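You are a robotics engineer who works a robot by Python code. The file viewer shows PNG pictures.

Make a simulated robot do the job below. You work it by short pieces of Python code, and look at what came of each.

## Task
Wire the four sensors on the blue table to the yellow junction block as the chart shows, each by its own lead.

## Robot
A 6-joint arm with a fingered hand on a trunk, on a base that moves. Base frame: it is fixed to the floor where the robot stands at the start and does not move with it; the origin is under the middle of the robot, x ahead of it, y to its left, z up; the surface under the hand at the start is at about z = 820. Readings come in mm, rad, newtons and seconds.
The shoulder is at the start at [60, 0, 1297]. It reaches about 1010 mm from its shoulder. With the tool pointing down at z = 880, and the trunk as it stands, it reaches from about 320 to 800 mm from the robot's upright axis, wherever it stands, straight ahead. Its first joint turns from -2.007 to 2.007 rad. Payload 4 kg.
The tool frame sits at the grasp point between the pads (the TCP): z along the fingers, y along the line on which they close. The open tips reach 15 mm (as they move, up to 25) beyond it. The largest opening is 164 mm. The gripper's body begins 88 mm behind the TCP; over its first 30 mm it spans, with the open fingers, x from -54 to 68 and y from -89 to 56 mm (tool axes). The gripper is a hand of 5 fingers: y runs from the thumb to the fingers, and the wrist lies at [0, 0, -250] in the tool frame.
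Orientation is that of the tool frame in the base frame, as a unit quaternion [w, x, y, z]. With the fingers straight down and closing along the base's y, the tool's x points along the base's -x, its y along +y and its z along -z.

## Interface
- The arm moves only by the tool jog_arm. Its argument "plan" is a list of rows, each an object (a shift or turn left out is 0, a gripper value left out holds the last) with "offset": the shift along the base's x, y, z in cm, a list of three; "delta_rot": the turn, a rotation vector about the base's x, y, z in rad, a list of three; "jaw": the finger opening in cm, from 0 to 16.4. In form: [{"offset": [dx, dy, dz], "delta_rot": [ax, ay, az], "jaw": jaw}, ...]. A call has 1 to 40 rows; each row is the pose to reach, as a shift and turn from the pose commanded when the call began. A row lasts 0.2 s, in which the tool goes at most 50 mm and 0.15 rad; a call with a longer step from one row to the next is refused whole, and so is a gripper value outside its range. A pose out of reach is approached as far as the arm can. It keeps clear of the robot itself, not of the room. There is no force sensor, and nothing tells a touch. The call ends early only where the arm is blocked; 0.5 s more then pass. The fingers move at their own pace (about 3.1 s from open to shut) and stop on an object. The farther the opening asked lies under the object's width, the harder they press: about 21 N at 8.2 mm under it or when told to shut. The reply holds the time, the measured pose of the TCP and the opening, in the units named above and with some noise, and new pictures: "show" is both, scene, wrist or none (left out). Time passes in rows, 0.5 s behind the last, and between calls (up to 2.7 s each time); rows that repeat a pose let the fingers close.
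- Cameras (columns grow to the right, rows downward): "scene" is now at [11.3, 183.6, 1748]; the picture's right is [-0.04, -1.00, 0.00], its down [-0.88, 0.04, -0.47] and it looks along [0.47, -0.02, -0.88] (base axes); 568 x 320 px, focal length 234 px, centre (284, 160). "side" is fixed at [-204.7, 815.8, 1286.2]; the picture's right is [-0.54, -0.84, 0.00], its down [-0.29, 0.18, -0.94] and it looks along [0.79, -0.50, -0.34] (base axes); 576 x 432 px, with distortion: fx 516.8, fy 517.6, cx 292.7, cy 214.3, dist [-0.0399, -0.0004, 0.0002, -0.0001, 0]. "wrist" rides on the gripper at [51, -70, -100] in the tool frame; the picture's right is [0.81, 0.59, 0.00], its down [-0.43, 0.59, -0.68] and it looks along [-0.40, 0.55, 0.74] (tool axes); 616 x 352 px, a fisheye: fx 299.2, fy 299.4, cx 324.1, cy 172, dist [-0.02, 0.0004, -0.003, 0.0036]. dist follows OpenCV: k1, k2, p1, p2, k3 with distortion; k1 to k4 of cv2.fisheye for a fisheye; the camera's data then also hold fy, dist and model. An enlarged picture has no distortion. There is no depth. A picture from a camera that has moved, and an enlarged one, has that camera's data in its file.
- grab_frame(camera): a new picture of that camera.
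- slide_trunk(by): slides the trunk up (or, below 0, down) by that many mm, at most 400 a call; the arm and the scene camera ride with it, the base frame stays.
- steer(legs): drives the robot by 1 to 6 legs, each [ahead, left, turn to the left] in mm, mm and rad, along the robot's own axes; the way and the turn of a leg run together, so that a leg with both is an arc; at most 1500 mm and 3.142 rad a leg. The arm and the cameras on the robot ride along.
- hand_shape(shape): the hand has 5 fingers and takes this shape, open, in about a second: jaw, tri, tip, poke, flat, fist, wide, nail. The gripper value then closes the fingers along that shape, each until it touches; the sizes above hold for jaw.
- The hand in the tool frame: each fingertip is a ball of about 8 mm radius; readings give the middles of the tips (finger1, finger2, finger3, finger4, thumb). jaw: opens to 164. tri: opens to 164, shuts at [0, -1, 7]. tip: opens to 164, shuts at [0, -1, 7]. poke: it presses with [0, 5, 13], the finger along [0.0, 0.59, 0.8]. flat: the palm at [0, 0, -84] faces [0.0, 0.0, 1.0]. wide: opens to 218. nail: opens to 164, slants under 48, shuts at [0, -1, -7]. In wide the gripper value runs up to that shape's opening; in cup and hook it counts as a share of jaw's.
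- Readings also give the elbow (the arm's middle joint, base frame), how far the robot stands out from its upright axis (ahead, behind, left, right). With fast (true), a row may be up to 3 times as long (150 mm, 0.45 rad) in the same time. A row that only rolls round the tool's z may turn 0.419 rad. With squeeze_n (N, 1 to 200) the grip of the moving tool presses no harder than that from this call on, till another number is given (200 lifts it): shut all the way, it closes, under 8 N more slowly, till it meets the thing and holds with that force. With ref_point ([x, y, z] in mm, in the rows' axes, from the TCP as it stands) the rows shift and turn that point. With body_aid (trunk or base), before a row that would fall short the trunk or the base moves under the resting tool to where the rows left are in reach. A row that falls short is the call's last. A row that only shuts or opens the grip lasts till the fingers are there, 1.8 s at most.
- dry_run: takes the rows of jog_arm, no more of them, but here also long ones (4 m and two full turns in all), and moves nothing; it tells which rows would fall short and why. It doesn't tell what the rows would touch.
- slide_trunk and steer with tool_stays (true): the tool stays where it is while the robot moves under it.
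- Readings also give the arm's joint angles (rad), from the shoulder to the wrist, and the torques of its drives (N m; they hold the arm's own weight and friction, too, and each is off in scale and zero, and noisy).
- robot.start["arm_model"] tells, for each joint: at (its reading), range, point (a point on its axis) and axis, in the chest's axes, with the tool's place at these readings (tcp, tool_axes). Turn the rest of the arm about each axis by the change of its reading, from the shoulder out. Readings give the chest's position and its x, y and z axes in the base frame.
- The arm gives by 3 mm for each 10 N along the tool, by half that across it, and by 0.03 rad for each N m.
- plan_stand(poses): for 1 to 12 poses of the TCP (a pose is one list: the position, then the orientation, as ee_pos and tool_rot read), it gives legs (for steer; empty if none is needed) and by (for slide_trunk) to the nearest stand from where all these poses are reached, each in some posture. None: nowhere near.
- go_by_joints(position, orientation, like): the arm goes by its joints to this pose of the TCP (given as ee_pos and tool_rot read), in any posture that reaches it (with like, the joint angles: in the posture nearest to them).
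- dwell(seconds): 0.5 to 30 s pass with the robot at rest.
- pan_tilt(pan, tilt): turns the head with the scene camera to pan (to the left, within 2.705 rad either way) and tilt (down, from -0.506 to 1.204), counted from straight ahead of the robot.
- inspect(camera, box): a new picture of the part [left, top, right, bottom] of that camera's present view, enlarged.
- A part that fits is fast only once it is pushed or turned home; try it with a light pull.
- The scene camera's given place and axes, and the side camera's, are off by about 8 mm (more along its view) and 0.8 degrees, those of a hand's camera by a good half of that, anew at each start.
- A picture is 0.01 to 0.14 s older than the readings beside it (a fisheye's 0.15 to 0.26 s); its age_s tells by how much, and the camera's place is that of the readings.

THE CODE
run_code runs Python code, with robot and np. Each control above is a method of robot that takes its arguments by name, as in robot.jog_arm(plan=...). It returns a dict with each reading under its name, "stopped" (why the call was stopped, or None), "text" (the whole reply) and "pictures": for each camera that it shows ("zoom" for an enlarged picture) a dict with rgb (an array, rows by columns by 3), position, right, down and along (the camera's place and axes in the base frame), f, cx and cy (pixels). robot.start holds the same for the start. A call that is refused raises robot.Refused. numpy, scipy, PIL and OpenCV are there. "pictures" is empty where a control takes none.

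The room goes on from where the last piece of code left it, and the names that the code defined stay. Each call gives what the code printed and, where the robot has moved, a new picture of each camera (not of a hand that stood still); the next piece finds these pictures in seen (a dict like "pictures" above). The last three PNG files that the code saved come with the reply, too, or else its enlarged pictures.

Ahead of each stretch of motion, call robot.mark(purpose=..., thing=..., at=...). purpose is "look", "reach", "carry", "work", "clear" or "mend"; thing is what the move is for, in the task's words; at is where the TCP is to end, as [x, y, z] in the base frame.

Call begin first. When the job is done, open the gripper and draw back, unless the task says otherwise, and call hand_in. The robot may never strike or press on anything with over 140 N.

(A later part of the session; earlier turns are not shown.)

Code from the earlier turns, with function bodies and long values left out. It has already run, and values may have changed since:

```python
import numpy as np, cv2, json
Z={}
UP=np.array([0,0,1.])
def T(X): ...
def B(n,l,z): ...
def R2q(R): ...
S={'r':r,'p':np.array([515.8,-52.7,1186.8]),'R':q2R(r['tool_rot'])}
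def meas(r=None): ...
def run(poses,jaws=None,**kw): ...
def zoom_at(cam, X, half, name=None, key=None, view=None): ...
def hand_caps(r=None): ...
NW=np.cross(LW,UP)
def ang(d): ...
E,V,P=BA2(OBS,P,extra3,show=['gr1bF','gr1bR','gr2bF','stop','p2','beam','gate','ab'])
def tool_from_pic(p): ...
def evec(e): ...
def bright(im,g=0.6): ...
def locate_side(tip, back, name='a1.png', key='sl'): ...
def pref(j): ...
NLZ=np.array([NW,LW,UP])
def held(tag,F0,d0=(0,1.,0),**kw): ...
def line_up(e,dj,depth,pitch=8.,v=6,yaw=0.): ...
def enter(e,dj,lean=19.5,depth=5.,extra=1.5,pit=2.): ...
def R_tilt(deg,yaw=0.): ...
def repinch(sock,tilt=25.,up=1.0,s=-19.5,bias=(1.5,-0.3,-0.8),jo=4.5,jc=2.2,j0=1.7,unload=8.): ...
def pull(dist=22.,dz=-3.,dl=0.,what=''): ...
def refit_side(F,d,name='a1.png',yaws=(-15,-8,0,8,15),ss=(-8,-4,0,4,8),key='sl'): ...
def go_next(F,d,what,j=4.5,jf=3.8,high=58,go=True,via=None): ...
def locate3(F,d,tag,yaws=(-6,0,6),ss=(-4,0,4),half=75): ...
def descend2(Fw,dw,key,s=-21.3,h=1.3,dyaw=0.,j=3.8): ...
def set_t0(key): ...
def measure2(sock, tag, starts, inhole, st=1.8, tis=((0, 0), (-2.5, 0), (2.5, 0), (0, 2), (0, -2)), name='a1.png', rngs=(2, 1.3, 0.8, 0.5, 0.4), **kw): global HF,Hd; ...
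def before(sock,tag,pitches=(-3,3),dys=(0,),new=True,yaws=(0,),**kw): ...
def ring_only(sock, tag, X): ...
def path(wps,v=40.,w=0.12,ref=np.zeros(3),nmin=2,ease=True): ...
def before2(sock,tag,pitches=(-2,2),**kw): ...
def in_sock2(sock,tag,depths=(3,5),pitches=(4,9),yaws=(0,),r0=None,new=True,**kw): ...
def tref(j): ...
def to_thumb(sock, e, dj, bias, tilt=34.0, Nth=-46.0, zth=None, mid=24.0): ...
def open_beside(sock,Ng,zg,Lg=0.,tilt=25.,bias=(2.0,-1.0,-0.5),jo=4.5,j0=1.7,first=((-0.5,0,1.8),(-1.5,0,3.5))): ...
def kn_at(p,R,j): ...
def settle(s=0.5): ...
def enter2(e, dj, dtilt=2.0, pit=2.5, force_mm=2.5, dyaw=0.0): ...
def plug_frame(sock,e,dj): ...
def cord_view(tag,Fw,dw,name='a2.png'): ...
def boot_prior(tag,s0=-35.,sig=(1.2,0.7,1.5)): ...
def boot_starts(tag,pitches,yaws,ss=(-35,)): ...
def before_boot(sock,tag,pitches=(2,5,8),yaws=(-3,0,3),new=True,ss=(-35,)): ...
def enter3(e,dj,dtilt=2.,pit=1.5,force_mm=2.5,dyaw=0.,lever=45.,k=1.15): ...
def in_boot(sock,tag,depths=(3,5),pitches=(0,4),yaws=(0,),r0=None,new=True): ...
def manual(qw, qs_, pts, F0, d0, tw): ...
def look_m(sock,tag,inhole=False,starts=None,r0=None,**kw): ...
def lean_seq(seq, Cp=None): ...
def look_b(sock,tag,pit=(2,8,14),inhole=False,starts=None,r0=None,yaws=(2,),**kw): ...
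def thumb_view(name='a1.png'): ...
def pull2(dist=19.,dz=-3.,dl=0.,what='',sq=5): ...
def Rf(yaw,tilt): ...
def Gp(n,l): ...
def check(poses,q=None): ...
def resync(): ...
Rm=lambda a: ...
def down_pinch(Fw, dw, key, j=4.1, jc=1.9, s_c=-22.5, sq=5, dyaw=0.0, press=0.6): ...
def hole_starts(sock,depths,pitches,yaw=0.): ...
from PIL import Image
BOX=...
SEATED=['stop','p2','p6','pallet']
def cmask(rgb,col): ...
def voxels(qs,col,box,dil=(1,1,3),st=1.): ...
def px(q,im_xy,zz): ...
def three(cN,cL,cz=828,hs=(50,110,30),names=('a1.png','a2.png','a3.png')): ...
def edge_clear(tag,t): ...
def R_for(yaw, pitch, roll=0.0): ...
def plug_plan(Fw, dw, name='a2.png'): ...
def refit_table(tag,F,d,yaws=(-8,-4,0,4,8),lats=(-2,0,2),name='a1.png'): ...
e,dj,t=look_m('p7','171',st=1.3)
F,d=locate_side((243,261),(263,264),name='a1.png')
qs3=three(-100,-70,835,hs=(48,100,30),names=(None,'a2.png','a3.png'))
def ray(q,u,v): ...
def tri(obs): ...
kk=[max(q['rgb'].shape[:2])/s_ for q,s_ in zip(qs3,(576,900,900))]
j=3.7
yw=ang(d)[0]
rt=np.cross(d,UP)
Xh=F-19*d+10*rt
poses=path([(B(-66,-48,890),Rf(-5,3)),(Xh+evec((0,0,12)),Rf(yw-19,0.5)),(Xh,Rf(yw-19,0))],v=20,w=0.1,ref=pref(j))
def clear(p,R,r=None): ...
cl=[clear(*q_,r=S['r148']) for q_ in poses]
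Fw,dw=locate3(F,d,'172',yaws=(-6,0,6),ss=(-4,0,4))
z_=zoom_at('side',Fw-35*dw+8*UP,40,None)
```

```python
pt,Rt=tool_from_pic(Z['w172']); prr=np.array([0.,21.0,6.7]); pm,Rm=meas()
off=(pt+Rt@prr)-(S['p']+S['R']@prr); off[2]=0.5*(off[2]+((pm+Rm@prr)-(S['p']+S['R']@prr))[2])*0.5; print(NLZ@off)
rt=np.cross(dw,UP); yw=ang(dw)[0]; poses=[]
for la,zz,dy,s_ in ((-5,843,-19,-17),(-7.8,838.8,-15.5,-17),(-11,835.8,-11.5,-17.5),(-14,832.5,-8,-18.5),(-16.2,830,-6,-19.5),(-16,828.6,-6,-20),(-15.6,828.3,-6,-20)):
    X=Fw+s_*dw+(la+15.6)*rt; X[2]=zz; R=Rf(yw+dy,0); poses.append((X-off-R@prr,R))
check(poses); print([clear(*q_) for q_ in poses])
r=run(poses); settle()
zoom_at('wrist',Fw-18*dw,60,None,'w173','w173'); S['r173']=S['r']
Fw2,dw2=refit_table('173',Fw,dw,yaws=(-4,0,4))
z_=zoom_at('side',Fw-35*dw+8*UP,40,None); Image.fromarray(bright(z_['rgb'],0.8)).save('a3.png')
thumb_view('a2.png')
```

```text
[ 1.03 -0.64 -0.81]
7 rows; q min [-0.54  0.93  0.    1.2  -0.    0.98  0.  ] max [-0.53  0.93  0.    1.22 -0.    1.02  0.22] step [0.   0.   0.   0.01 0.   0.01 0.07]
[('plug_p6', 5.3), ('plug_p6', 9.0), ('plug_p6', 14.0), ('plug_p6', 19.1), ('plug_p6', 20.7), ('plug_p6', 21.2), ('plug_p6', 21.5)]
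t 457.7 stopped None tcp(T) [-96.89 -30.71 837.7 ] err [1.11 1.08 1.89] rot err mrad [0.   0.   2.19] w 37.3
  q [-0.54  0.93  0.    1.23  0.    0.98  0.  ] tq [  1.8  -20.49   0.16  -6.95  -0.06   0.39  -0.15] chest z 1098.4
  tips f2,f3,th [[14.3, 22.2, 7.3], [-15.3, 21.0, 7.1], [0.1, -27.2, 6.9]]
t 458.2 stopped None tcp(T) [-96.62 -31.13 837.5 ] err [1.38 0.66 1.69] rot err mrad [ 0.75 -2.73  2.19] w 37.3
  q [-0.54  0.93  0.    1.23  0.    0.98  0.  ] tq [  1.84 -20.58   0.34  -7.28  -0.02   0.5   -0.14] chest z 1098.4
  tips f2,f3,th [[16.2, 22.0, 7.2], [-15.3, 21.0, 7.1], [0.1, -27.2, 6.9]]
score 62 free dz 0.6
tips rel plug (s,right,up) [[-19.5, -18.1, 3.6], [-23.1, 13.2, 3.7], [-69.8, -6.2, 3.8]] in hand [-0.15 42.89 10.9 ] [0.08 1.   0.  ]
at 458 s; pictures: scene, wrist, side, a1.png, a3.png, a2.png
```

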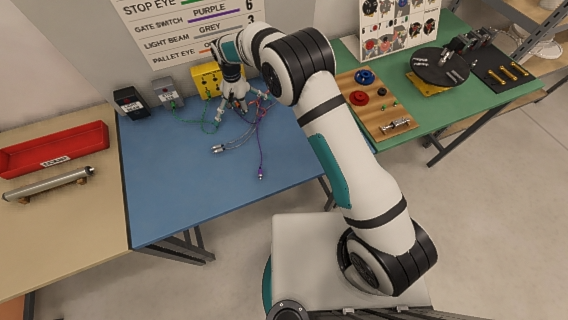

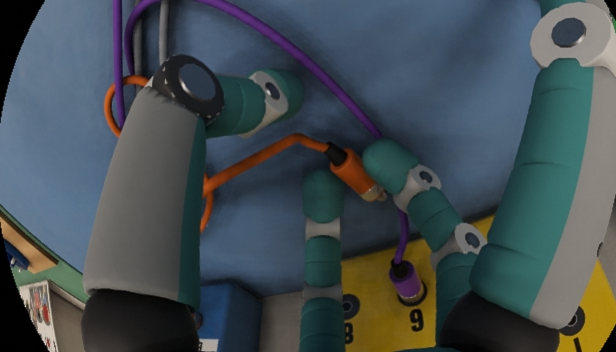

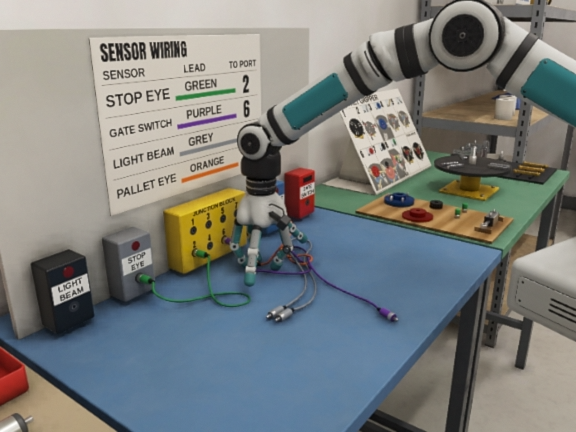

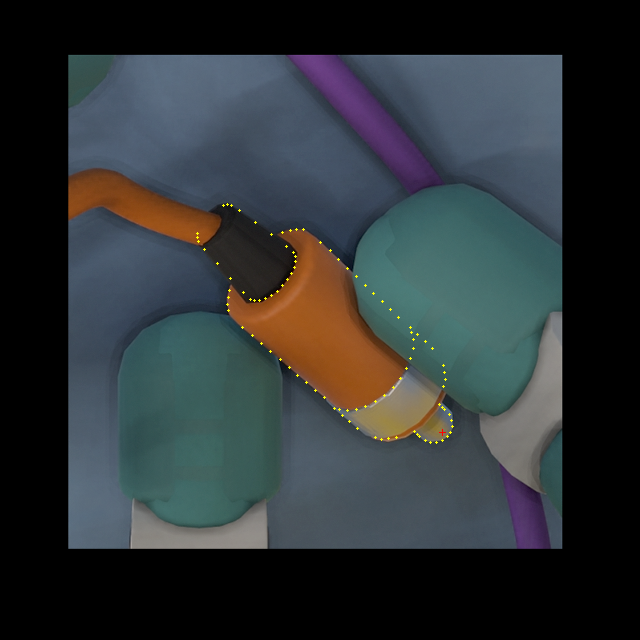

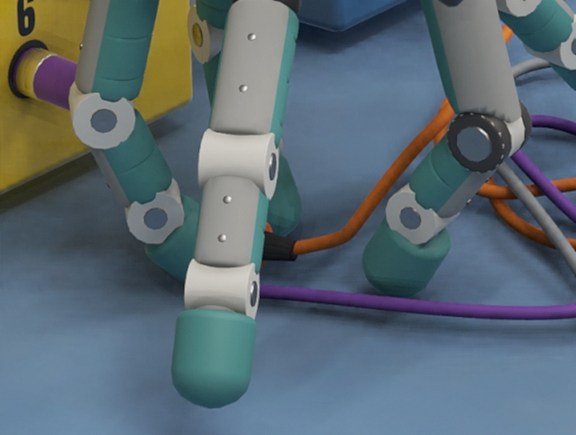

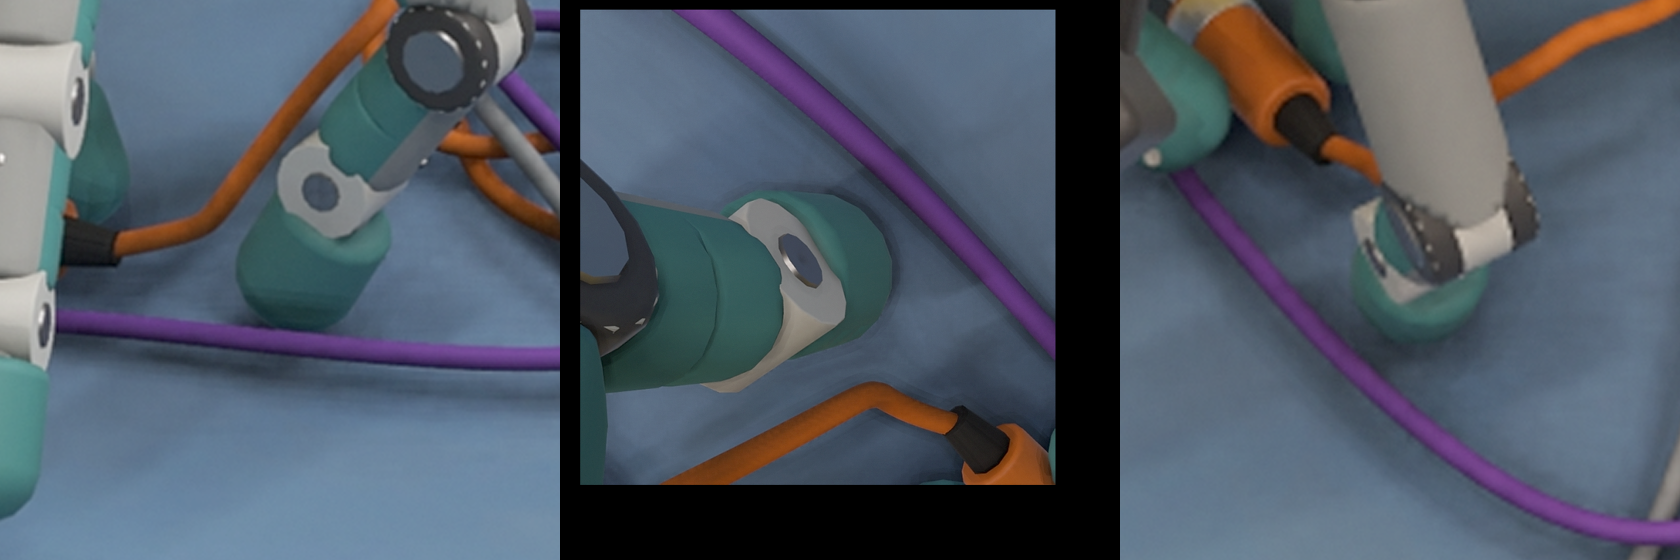

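```python
p0=S['p'].copy(); R0=S['R']; rt=np.cross(dw2,UP)
poses=[(p0+a*rt+b*dw2+c*UP,R0) for a,b,c in ((2,0.5,0.3),(4.5,1.2,0.3),(7,1.8,0),(8.5,2,-0.3),(8.5,2,-0.3))]
r=run(poses); settle()
zoom_at('wrist',Fw2-18*dw2+4*rt,60,None,'w174','w174'); S['r174']=S['r']
Fw3,dw3=refit_table('174',Fw2+3*rt,dw2,yaws=(-6,-2,2))
z_=zoom_at('side',Fw-35*dw+8*UP,40,None); Image.fromarray(bright(z_['rgb'],0.8)).save('a3.png')
```

```text
t 459.7 stopped None tcp(T) [-93.05 -39.45 836.3 ] err [0.85 0.05 0.79] rot err mrad [ 1.74 -0.99  4.91] w 37.3
  q [-0.53  0.93  0.    1.22  0.    0.99 -0.02] tq [  2.55 -20.32   0.54  -8.05  -0.48   0.17  -0.03] chest z 1098.4
  tips f2,f3,th [[16.3, 19.5, 5.6], [-15.3, 21.0, 7.1], [0.1, -27.2, 6.9]]
t 460.3 stopped None tcp(T) [-93.23 -39.38 836.5 ] err [0.66 0.12 0.99] rot err mrad [ 1.74 -0.99  4.91] w 36.5
  q [-0.53  0.93  0.    1.22  0.    0.99 -0.02] tq [  2.62 -20.42   0.35  -8.23  -0.52  -0.09   0.  ] chest z 1098.4
  tips f2,f3,th [[15.4, 19.4, 5.7], [-15.3, 21.0, 7.1], [0.1, -27.2, 6.9]]
score 61 free dz 0.9
tips rel plug (s,right,up) [[-21.1, -16.5, 4.8], [-23.0, 14.2, 3.3], [-69.2, -6.6, 3.4]] in hand [ 1.42 42.27 10.49] [0.11 0.99 0.  ]
at 460 s; pictures: scene, wrist, side, a1.png, a3.png
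```

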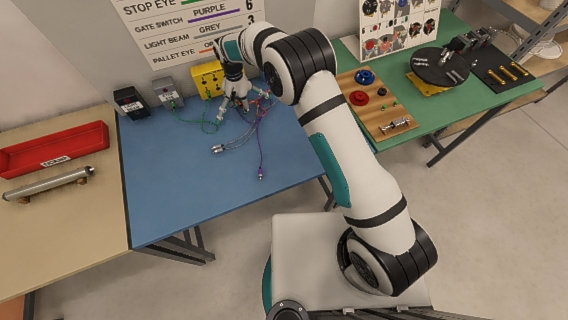

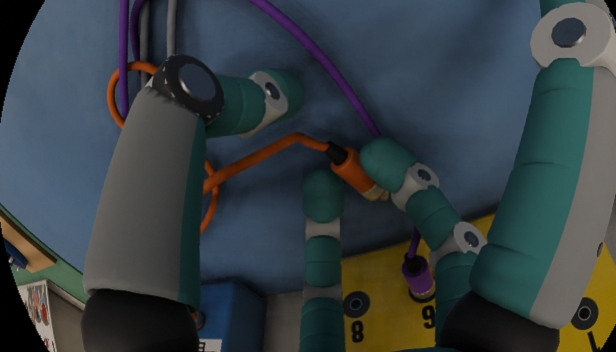

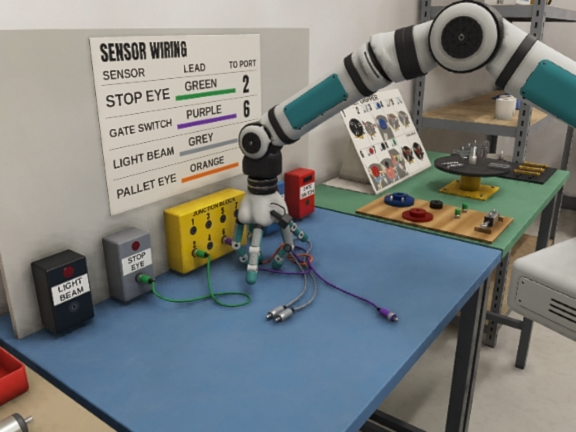

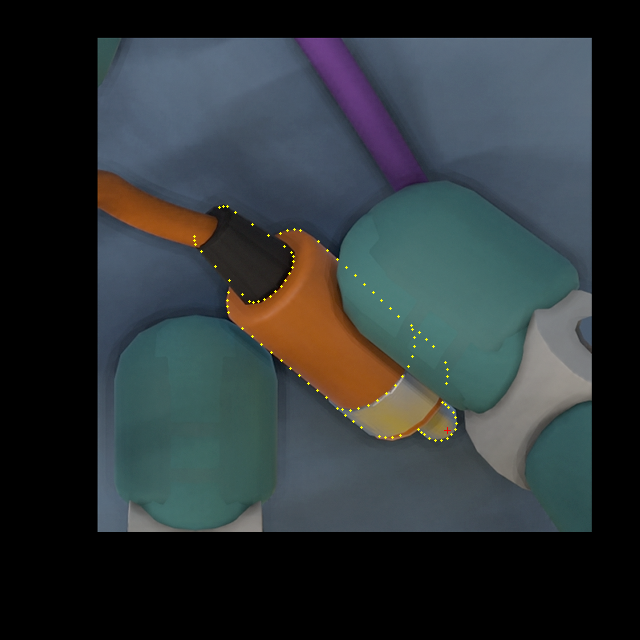

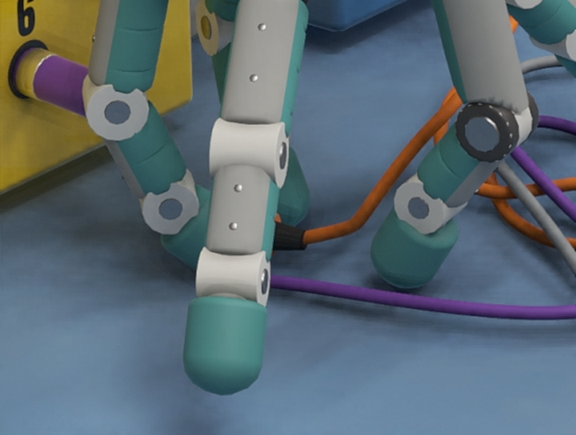

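```python
p0=S['p'].copy(); R0=S['R']; rt=np.cross(dw3,UP)
poses=[(p0+a*rt+b*dw3+c*UP,R0) for a,b,c in ((2.5,0,1.2),(5.5,0,2.2),(8.5,0,4),(10,0,7),(9.5,0,11),(8.5,0,14),(8.3,0,14.5))]
print([clear(*q_) for q_ in poses])
r=run(poses); settle()
Fw,dw=locate3(Fw3+7*rt,dw3,'175',yaws=(-6,0,6),ss=(-4,0,4))
plug_plan(Fw,dw)
z_=zoom_at('side',Fw-35*dw+8*UP,40,None); Image.fromarray(bright(z_['rgb'],0.8)).save('a3.png')
```

```text
[('plug_p6', 12.0), ('plug_p6', 9.6), ('plug_p6', 7.5), ('plug_p6', 6.9), ('plug_p6', 7.9), ('plug_p6', 9.1), ('plug_p6', 9.3)]
t 461.8 stopped None tcp(T) [-90.65 -47.21 849.7 ] err [ 0.86  0.24 -0.31] rot err mrad [-1.74  0.99  2.19] w 37.0
  q [-0.52  0.92  0.    1.21 -0.    1.02 -0.02] tq [  1.55 -23.12  -0.04  -9.45  -0.06   0.04   0.  ] chest z 1098.3
  tips f2,f3,th [[16.6, 22.4, 7.2], [-15.3, 21.0, 7.1], [0.1, -27.2, 6.9]]
t 462.3 stopped None tcp(T) [-90.56 -47.24 849.5 ] err [ 0.95  0.2  -0.51] rot err mrad [-1.74  0.99  2.19] w 37.1
  q [-0.52  0.92  0.    1.21 -0.    1.02 -0.02] tq [  1.88 -23.25  -0.01  -9.64  -0.03  -0.06  -0.08] chest z 1098.3
  tips f2,f3,th [[16.6, 22.4, 7.2], [-15.3, 21.0, 7.1], [0.1, -27.2, 6.9]]
score 60 free dz 0.5
wrist [-47.18 -39.92 827.47] [4.76 0.  ] rel guess [0.31 2.81 0.  ] picture-command [0.11 1.49 0.16] picture-reading [-0.84  1.28  0.67]
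at 462 s; pictures: scene, wrist, side, a1.png, a2.png, a3.png
```

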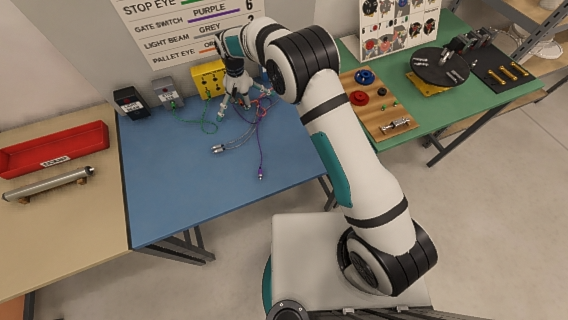

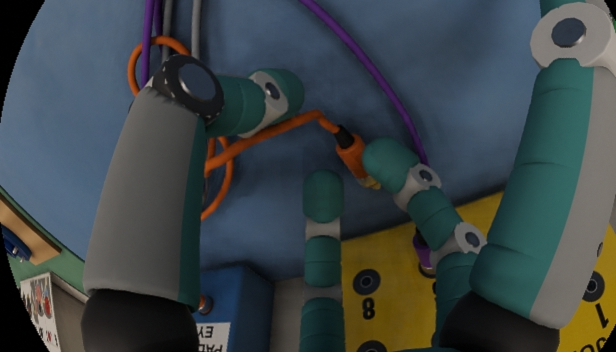

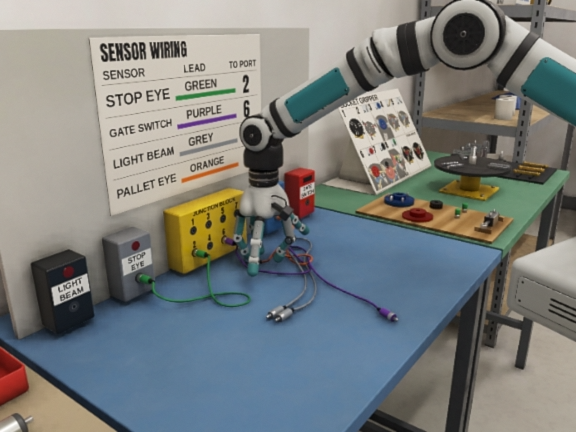

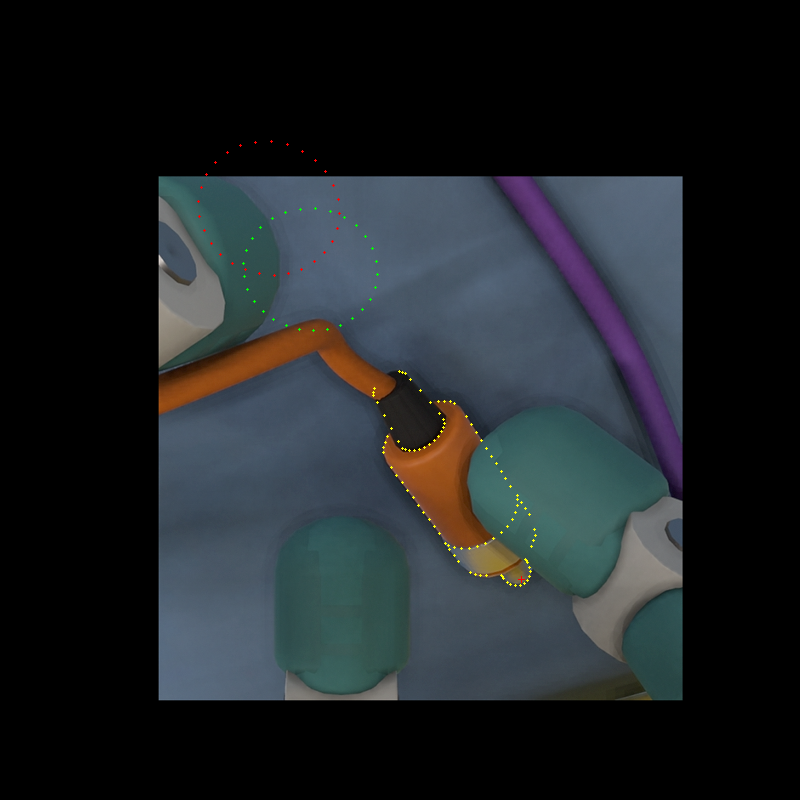

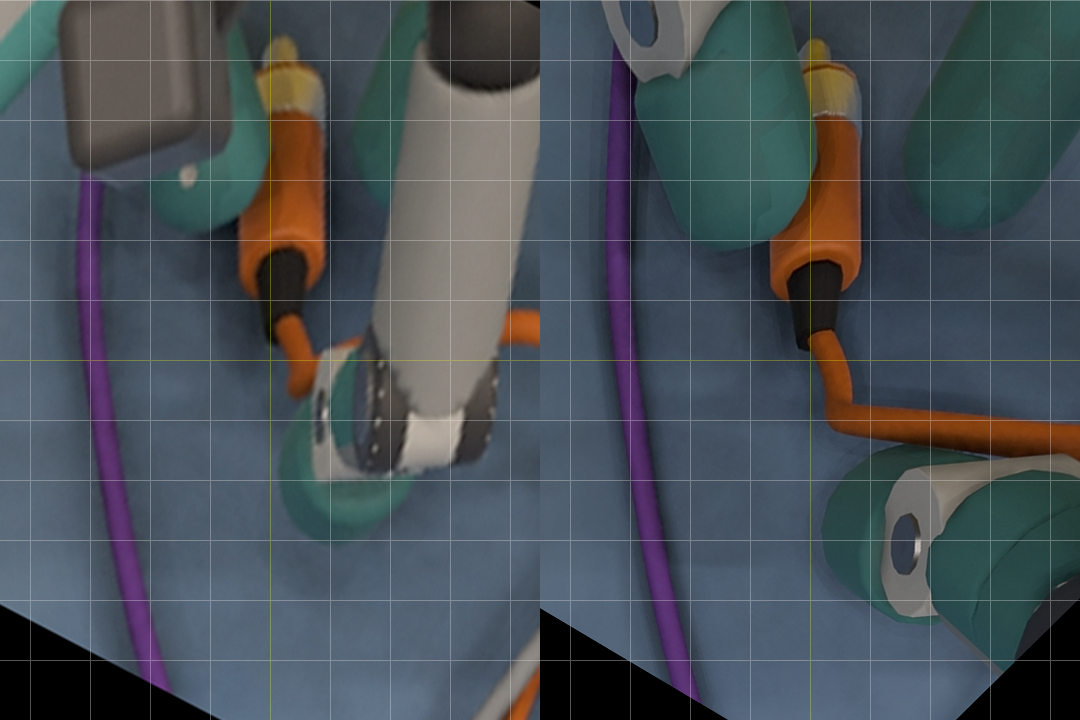

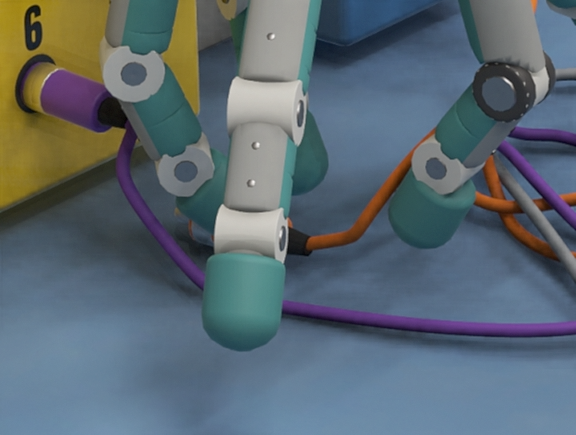

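```python
for dy in (-4,-7):
    R=Rf(ang(dw)[0]+dy,0); X=Fw-19.5*dw; X[2]=828.5; print(dy,clear(X-R@np.array([0,21.3,6.8]),R))
print(ang(S['R'][:,1]))
```

```text
-4 ('plug_p6', -0.2)
-7 ('plug_p6', -2.0)
[9.96 0.  ]
at 462 s; pictures: none, as the robot has not moved
```

```python
r=down_pinch(Fw,dw,'w175',j=3.7,jc=1.9,s_c=-20.5,sq=5,dyaw=-9.)
settle(1.0)
zoom_at('wrist',Fw-18*dw,60,None,'w176','w176'); S['r176']=S['r']
Fw2,dw2=refit_table('176',Fw-3*dw,dw,yaws=(-6,-2,2))
thumb_view('a2.png')
```

```text
move [  3.82   0.26 -14.61]
7 rows; q min [-0.52  0.93  0.    1.18 -0.    1.    0.08] max [-0.52  0.96  0.    1.19 -0.    1.02  0.14] step [0.   0.01 0.   0.01 0.   0.01 0.06]
t 468.7 stopped None tcp(T) [-86.97 -43.15 835.9 ] err [1.03 0.9  0.49] rot err mrad [-4.97  3.36  3.82] w 24.1
  q [-0.52  0.95  0.    1.18 -0.    1.01  0.14] tq [  1.83 -22.19   0.09  -9.06   0.02   0.17  -0.08] chest z 1098.3
  tips f2,f3,th [[13.6, 14.6, 5.5], [-12.5, 13.8, 6.3], [0.5, -16.1, 4.3]]
t 469.7 stopped None tcp(T) [-86.97 -43.15 835.8 ] err [1.03 0.9  0.39] rot err mrad [-4.97  3.36  3.82] w 24.1
  q [-0.52  0.95  0.    1.18 -0.    1.01  0.14] tq [  1.   -22.16  -0.03  -9.22  -0.03   0.1   -0.03] chest z 1098.3
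  tips f2,f3,th [[13.6, 14.6, 5.5], [-12.5, 13.8, 6.3], [0.5, -16.1, 4.3]]
score 55 free dz -1.1
tips rel plug (s,right,up) [[-21.4, -14.0, 1.3], [-23.1, 12.1, 0.6], [-52.5, -1.9, 2.7]] in hand [ 0.36 36.46  6.72] [ 0.03  1.   -0.01]
at 470 s; pictures: scene, wrist, side, a1.png, a2.png
```

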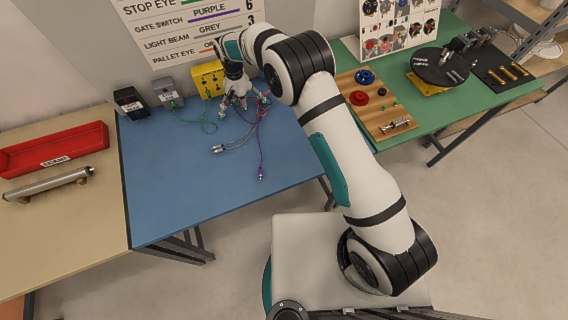

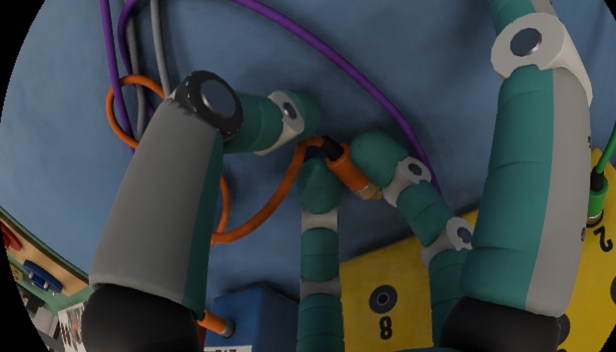

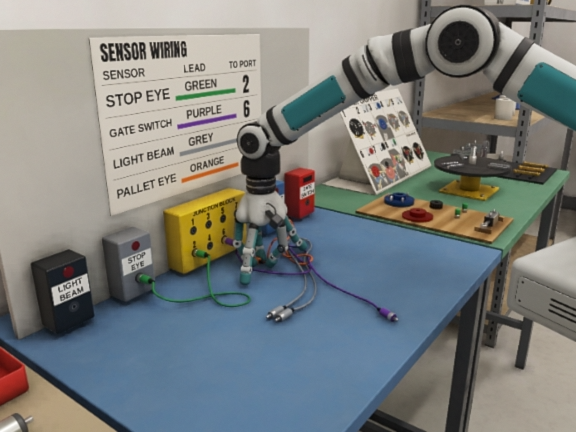

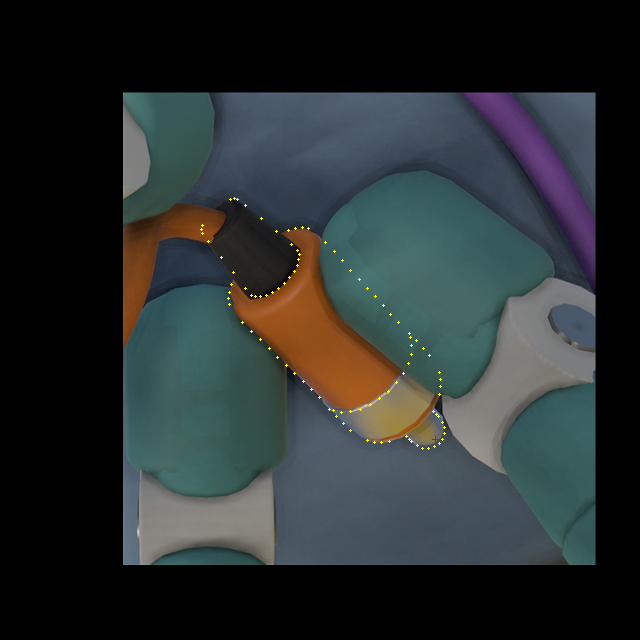

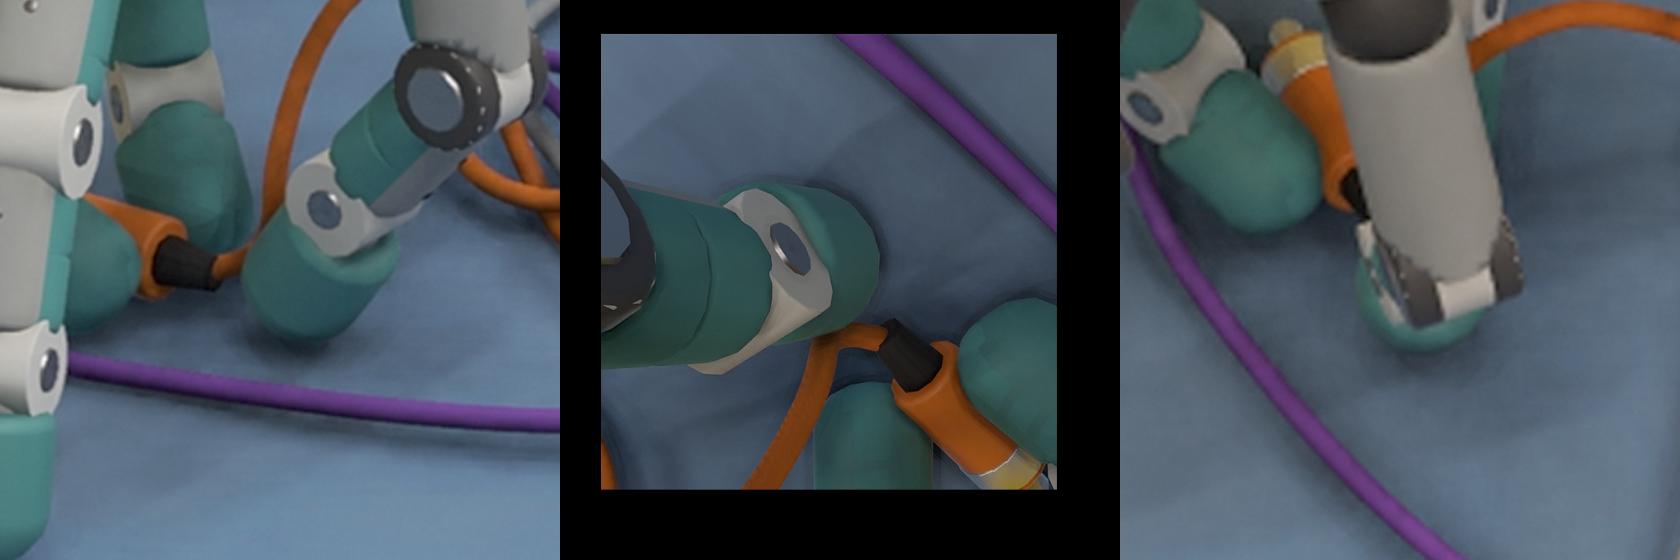

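```python
HF=np.array([0.36,36.5,6.9]); Hd=np.array([0.03,1,-0.01]); Hd/=np.linalg.norm(Hd)
for pit in (3,5,7):
    R=R_for(0.5,pit); p=P['p7']+2.*NW-R@(HF+10*Hd); print(pit,clear(p,R))
p0=S['p'].copy(); R0=S['R']
pa=[(p0+evec(v),R0) for v in ((0,0,0.8),(0,-0.3,1.8),(0,-1,3.5),(0,-3,7))]
S['p']=pa[-1][0]; ref=HF+10*Hd; Rp=R_for(0.5,6)
pb=path([(B(-38,-58,858),R_for(1,2)),(B(-25,-62,893),R_for(1,4)),(P['p7']+evec((-14,0,-1.5)),Rp),(P['p7']+evec((-7,0,0.6)),Rp)],v=9,w=0.05,ref=ref); S['p']=p0
poses=pa+pb; check(poses); cl=[clear(*q_) for q_ in poses]; print(min(c[1] for c in cl)); assert min(c[1] for c in cl)>1
robot.mark(purpose='carry',thing='orange plug to port 7',at=poses[-1][0].tolist())
r=run(poses); settle(); S['free']=S['r']
e,dj,t=look_m('p7','177',st=1.3); print(edge_clear('177',t))
thumb_view('a2.png')
```

```text
3 ('block', -2.7)
5 ('block', -1.4)
7 ('block', -0.1)
18 rows; q min [-0.52  0.85  0.    1.12 -0.01  1.01  0.14] max [-0.49  0.96  0.    1.21 -0.    1.05  0.16] step [0.   0.01 0.   0.02 0.   0.01 0.01]
0.5
Traceback (most recent call last):
  File "code383", line 8, in <module>
    poses=pa+pb; check(poses); cl=[clear(*q_) for q_ in poses]; print(min(c[1] for c in cl)); assert min(c[1] for c in cl)>1
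                                                                                                     ^^^^^^^^^^^^^^^^^^^^^^^
AssertionError
at 470 s; pictures: none, as the robot has not moved
```

```python
S['p']=pa[-1][0]; Rp=R_for(0.5,7.2)
pb=path([(B(-38,-58,858),R_for(1,2)),(B(-25,-62,893),R_for(1,5)),(P['p7']+evec((-14,0,-1.5)),Rp),(P['p7']+evec((-7,0,0.6)),Rp)],v=9,w=0.05,ref=ref); S['p']=p0
poses=pa+pb; check(poses); cl=[clear(*q_)[1] for q_ in poses]; print(cl); assert min(cl)>-1 and min(cl[7:])>2
robot.mark(purpose='carry',thing='orange plug to port 7',at=poses[-1][0].tolist())
r=run(poses); settle(); S['free']=S['r']
e,dj,t=look_m('p7','177',st=1.3); print(edge_clear('177',t))
thumb_view('a2.png')
```

```text
18 rows; q min [-0.52  0.84  0.    1.15 -0.02  0.99  0.14] max [-0.49  0.96  0.    1.21 -0.    1.02  0.16] step [0.   0.01 0.   0.02 0.   0.01 0.01]
[0.5, 0.5, 0.6, 0.9, 1.6, 3.4, 6.5, 9.5, 11.9, 16.3, 21.3, 25.5, 22.7, 19.8, 16.5, 12.7, 9.6, 8.8]
t 473.6 stopped None tcp(T) [-52.64 -64.02 915.4 ] err [ 1.53 -0.57  0.64] rot err mrad [-3.21  6.8   1.86] w 19.5
  q [-0.49  0.86  0.    1.14 -0.01  1.03  0.15] tq [  1.47 -23.22   0.52 -11.01  -0.05  -0.1   -0.08] chest z 1098.3
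  tips f2,f3,th [[10.1, 14.2, 6.1], [-10.1, 13.9, 7.2], [0.4, -18.2, 6.8]]
t 474.1 stopped None tcp(T) [-52.68 -64.12 915.  ] err [ 1.49 -0.67  0.24] rot err mrad [-3.21  6.8   1.86] w 19.5
  q [-0.49  0.86  0.    1.14 -0.01  1.03  0.15] tq [  1.52 -23.38   0.11  -9.37   0.03  -0.14  -0.12] chest z 1098.3
  tips f2,f3,th [[10.1, 14.2, 6.1], [-10.1, 13.9, 7.2], [0.4, -18.2, 6.8]]
ring [800.     0.35  -0.4 ]
score 35.7 tip-socket [-6.3  -5.9  -8.85] yaw,pitch [-7.27 -7.56] shift [-0.21  0.12 -0.24]
score 35.6 tip-socket [-7.45 -2.32 -8.97] yaw,pitch [-3.51 -8.54] shift [-0.31  0.16 -0.18]
score 35.2 tip-socket [-5.76 -3.21 -8.01] yaw,pitch [-3.32 -6.3 ] shift [-0.35  0.18 -0.15]
in hand [-4.11 34.63 12.95] [-0.11  0.97  0.24] tips rel plug [[-22.9, -11.9, 1.7], [-20.7, 8.2, 0.8], [-53.0, 1.2, -6.6]]
knuckles [ -6.66 -16.07 -27.5 ] tilt 6.6 true-cmd [ 2.11 -0.17 -0.36]
('block', 7.4)
at 474 s; pictures: scene, wrist, side, a1.png, a2.png
```

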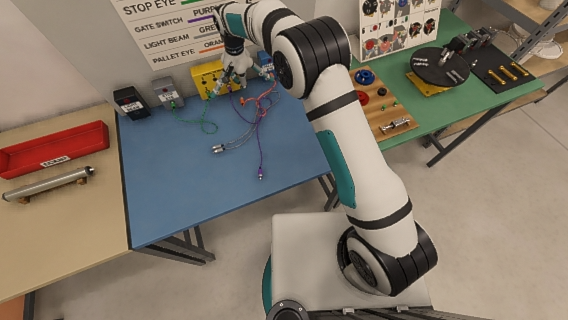

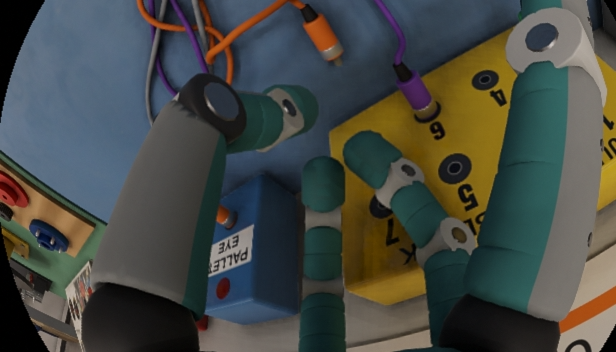

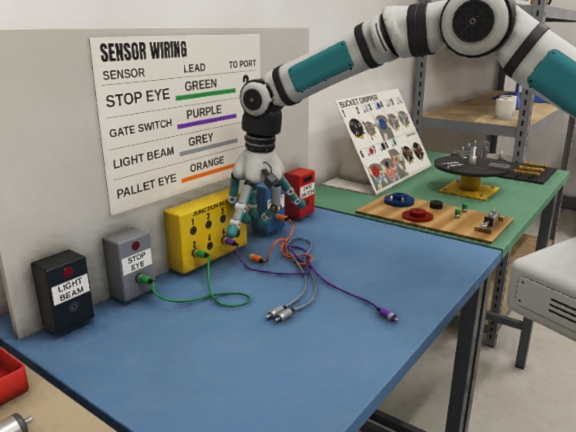

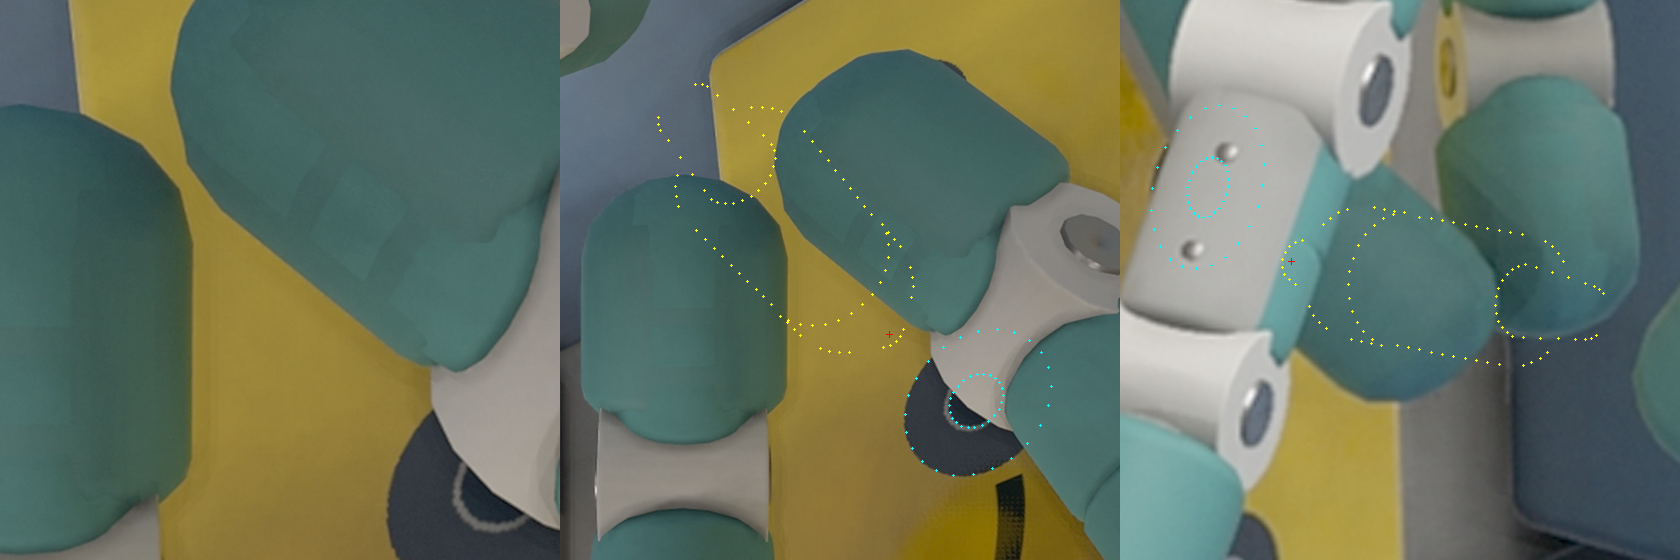

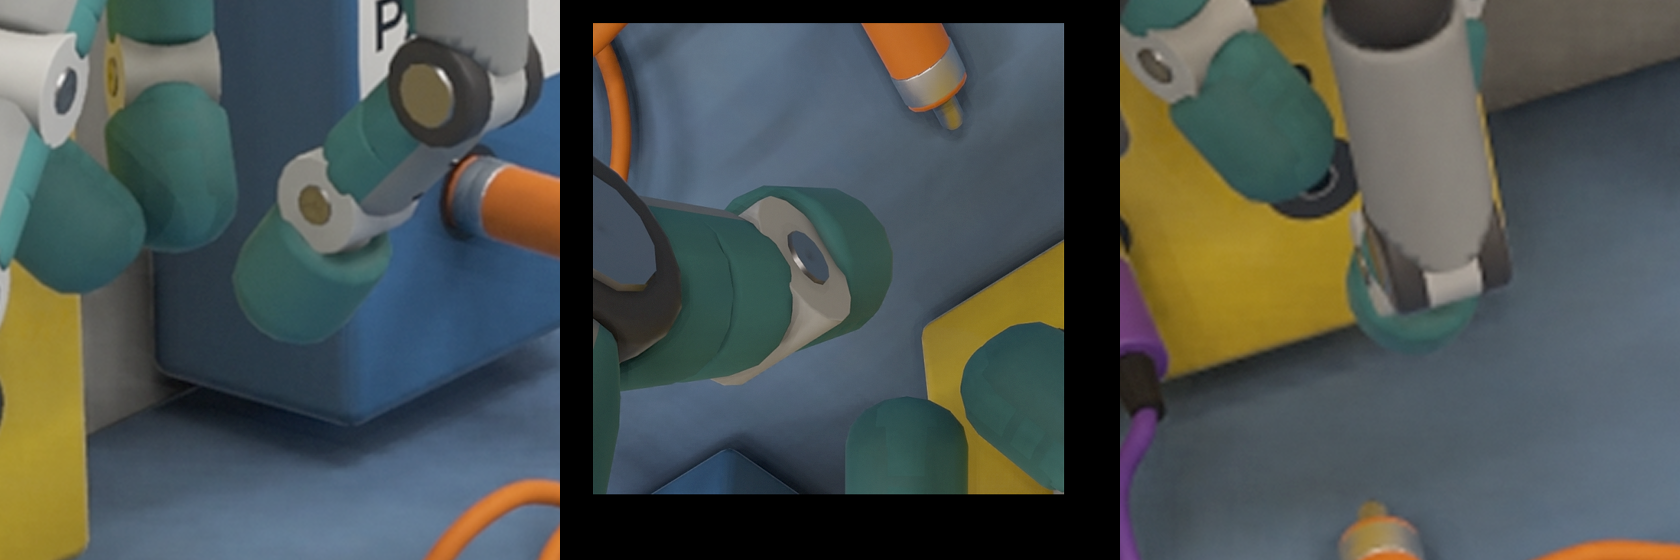

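```python
F,d=locate_side((246,256),(264,262),name=None)
qs3=three(-105,-90,835,hs=(40,85,26))
```

```text
score 70 [-48.45 -54.02 827.47] [-9.51  0.  ]
at 474 s; pictures: a1.png, a2.png, a3.png
```

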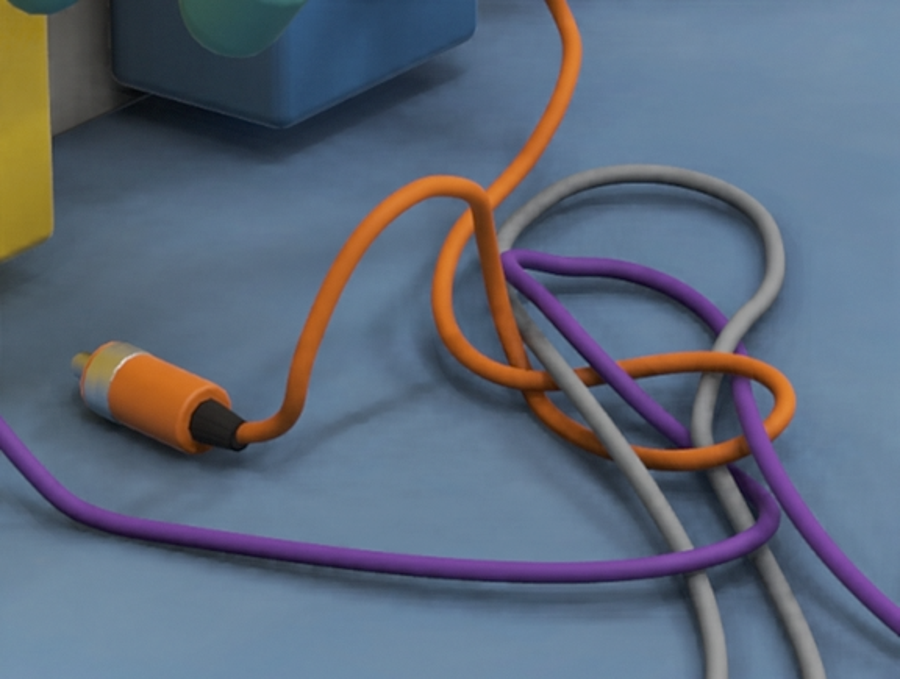

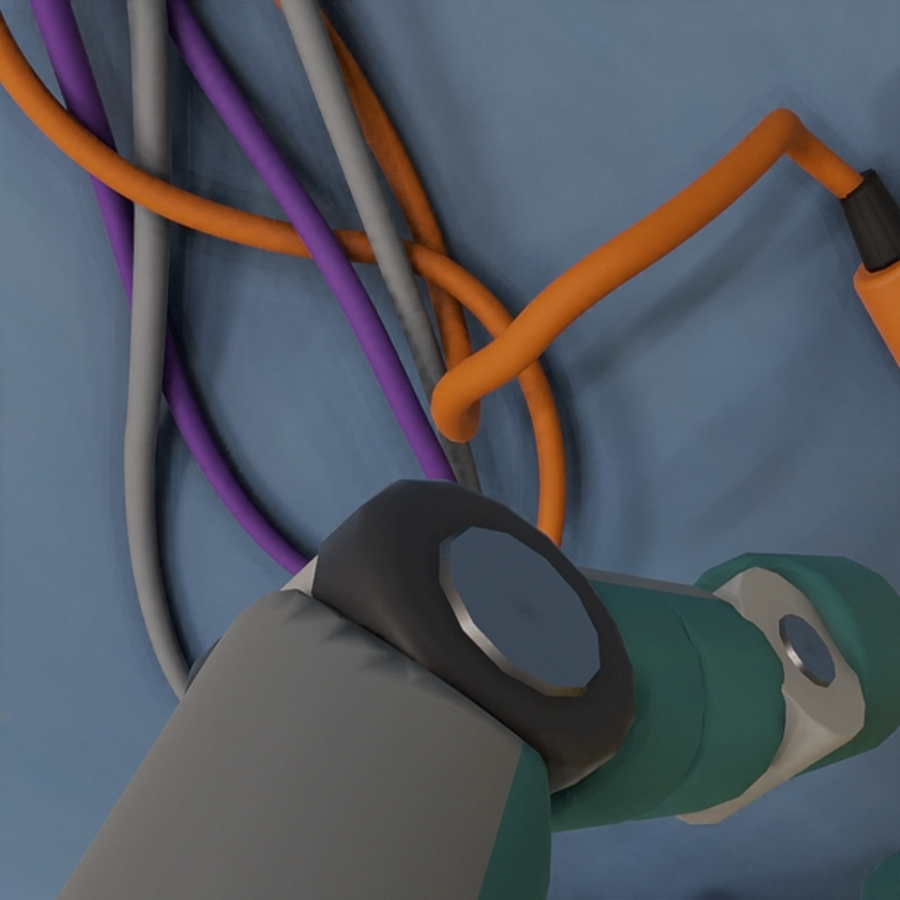

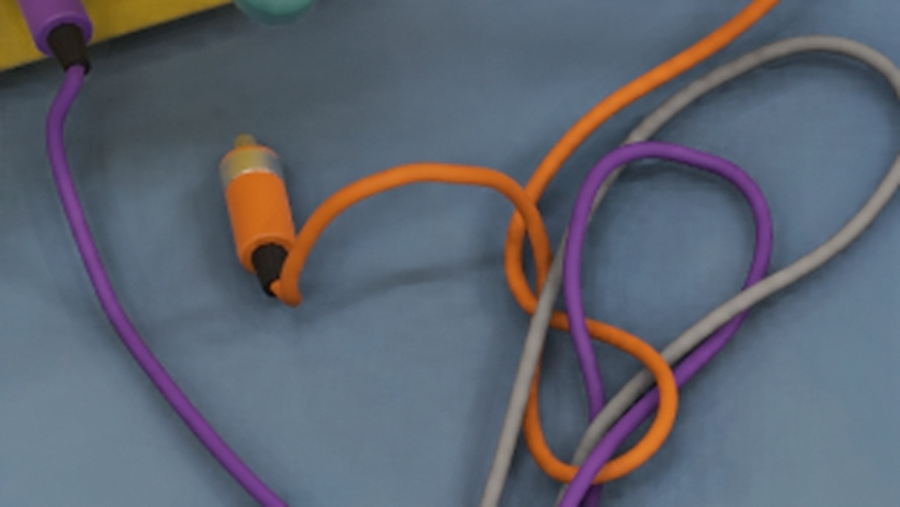

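```python
for dy in (4,0,-4,-8):
    for tl in (0,):
        R=Rf(ang(d)[0]+dy,tl); X=F-19.5*d; X[2]=828.5; print(dy,clear(X-R@np.array([0,21.3,6.8]),R,r=S['r175']))
plug_plan(F,d)
for k in ('r141','r142','r143','r149','r150','r157','r158','r159','r162','r163','r167','r169','r170','r171','r176'):
    r=S[k]; print(k,r['width'],r['fingertips'])
```

```text
4 ('plug_p6', -8.6)
0 ('plug_p6', -9.8)
-4 ('plug_p6', -9.2)
-8 ('plug_p6', -7.4)
r141 24.7 [[95.0, -30.5, 2.8], [12.5, 14.9, 5.5], [-13.1, 13.5, 6.5], [-94.2, -31.5, 3.8], [-0.2, -15.1, 4.1]]
r142 22.7 [[88.8, -29.3, 4.7], [13.1, 13.8, 5.7], [-11.3, 11.6, 5.7], [-89.1, -29.3, 4.9], [0.2, -12.4, 4.5]]
r143 19.9 [[113.8, -36.2, -10.9], [11.4, 13.0, 7.7], [-12.1, 15.7, 7.4], [-109.6, -35.0, -6.6], [0.8, -17.4, 6.5]]
r149 23.2 [[92.9, -30.3, 2.0], [13.8, 15.8, 5.5], [-12.2, 11.7, 6.0], [-98.1, -32.6, 1.4], [-0.3, -15.2, 4.1]]
r150 22.3 [[92.9, -30.3, 2.0], [12.9, 14.1, 5.9], [-12.2, 11.7, 6.0], [-98.1, -32.6, 1.4], [0.1, -14.1, 3.9]]
r157 31.4 [[113.1, -35.8, -9.4], [12.8, 17.3, 6.2], [-14.4, 18.7, 6.3], [-112.0, -36.4, -10.1], [0.4, -20.7, 5.4]]
r158 30.6 [[100.5, -31.7, -1.0], [13.2, 16.5, 5.1], [-13.6, 15.8, 5.8], [-97.8, -32.1, 1.1], [0.6, -19.3, 3.7]]
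r159 30.7 [[100.5, -31.7, -1.0], [13.2, 16.5, 5.1], [-13.6, 15.8, 5.8], [-97.8, -32.1, 1.1], [0.6, -19.3, 3.7]]
r162 22.9 [[113.2, -36.2, -10.4], [12.8, 14.8, 7.5], [-13.1, 16.3, 6.9], [-111.7, -35.9, -9.4], [0.6, -18.5, 6.1]]
r163 23.3 [[112.9, -36.7, -11.0], [11.9, 15.4, 6.8], [-12.0, 14.8, 6.6], [-111.7, -35.9, -9.4], [0.6, -18.5, 6.1]]
r167 22.9 [[112.9, -36.7, -11.0], [11.2, 13.4, 5.1], [-11.1, 14.5, 5.9], [-111.7, -35.9, -9.4], [0.6, -18.5, 6.1]]
r169 25.1 [[88.6, -28.6, 5.3], [13.8, 13.4, 5.3], [-13.1, 14.6, 5.4], [-92.2, -29.7, 3.5], [-0.2, -14.5, 4.1]]
r170 24.7 [[92.9, -30.3, 2.9], [11.8, 13.1, 4.6], [-13.1, 14.6, 5.4], [-93.5, -30.2, 3.2], [-0.2, -14.5, 4.1]]
r171 24.5 [[92.9, -30.3, 2.9], [11.8, 13.1, 4.6], [-13.1, 14.6, 5.4], [-93.5, -30.2, 3.2], [-0.2, -14.5, 4.1]]
r176 24.1 [[92.9, -30.2, 3.1], [13.6, 14.6, 5.5], [-12.5, 13.8, 6.3], [-97.0, -31.8, 2.1], [0.5, -16.1, 4.3]]
at 474 s; pictures: a2.png
```

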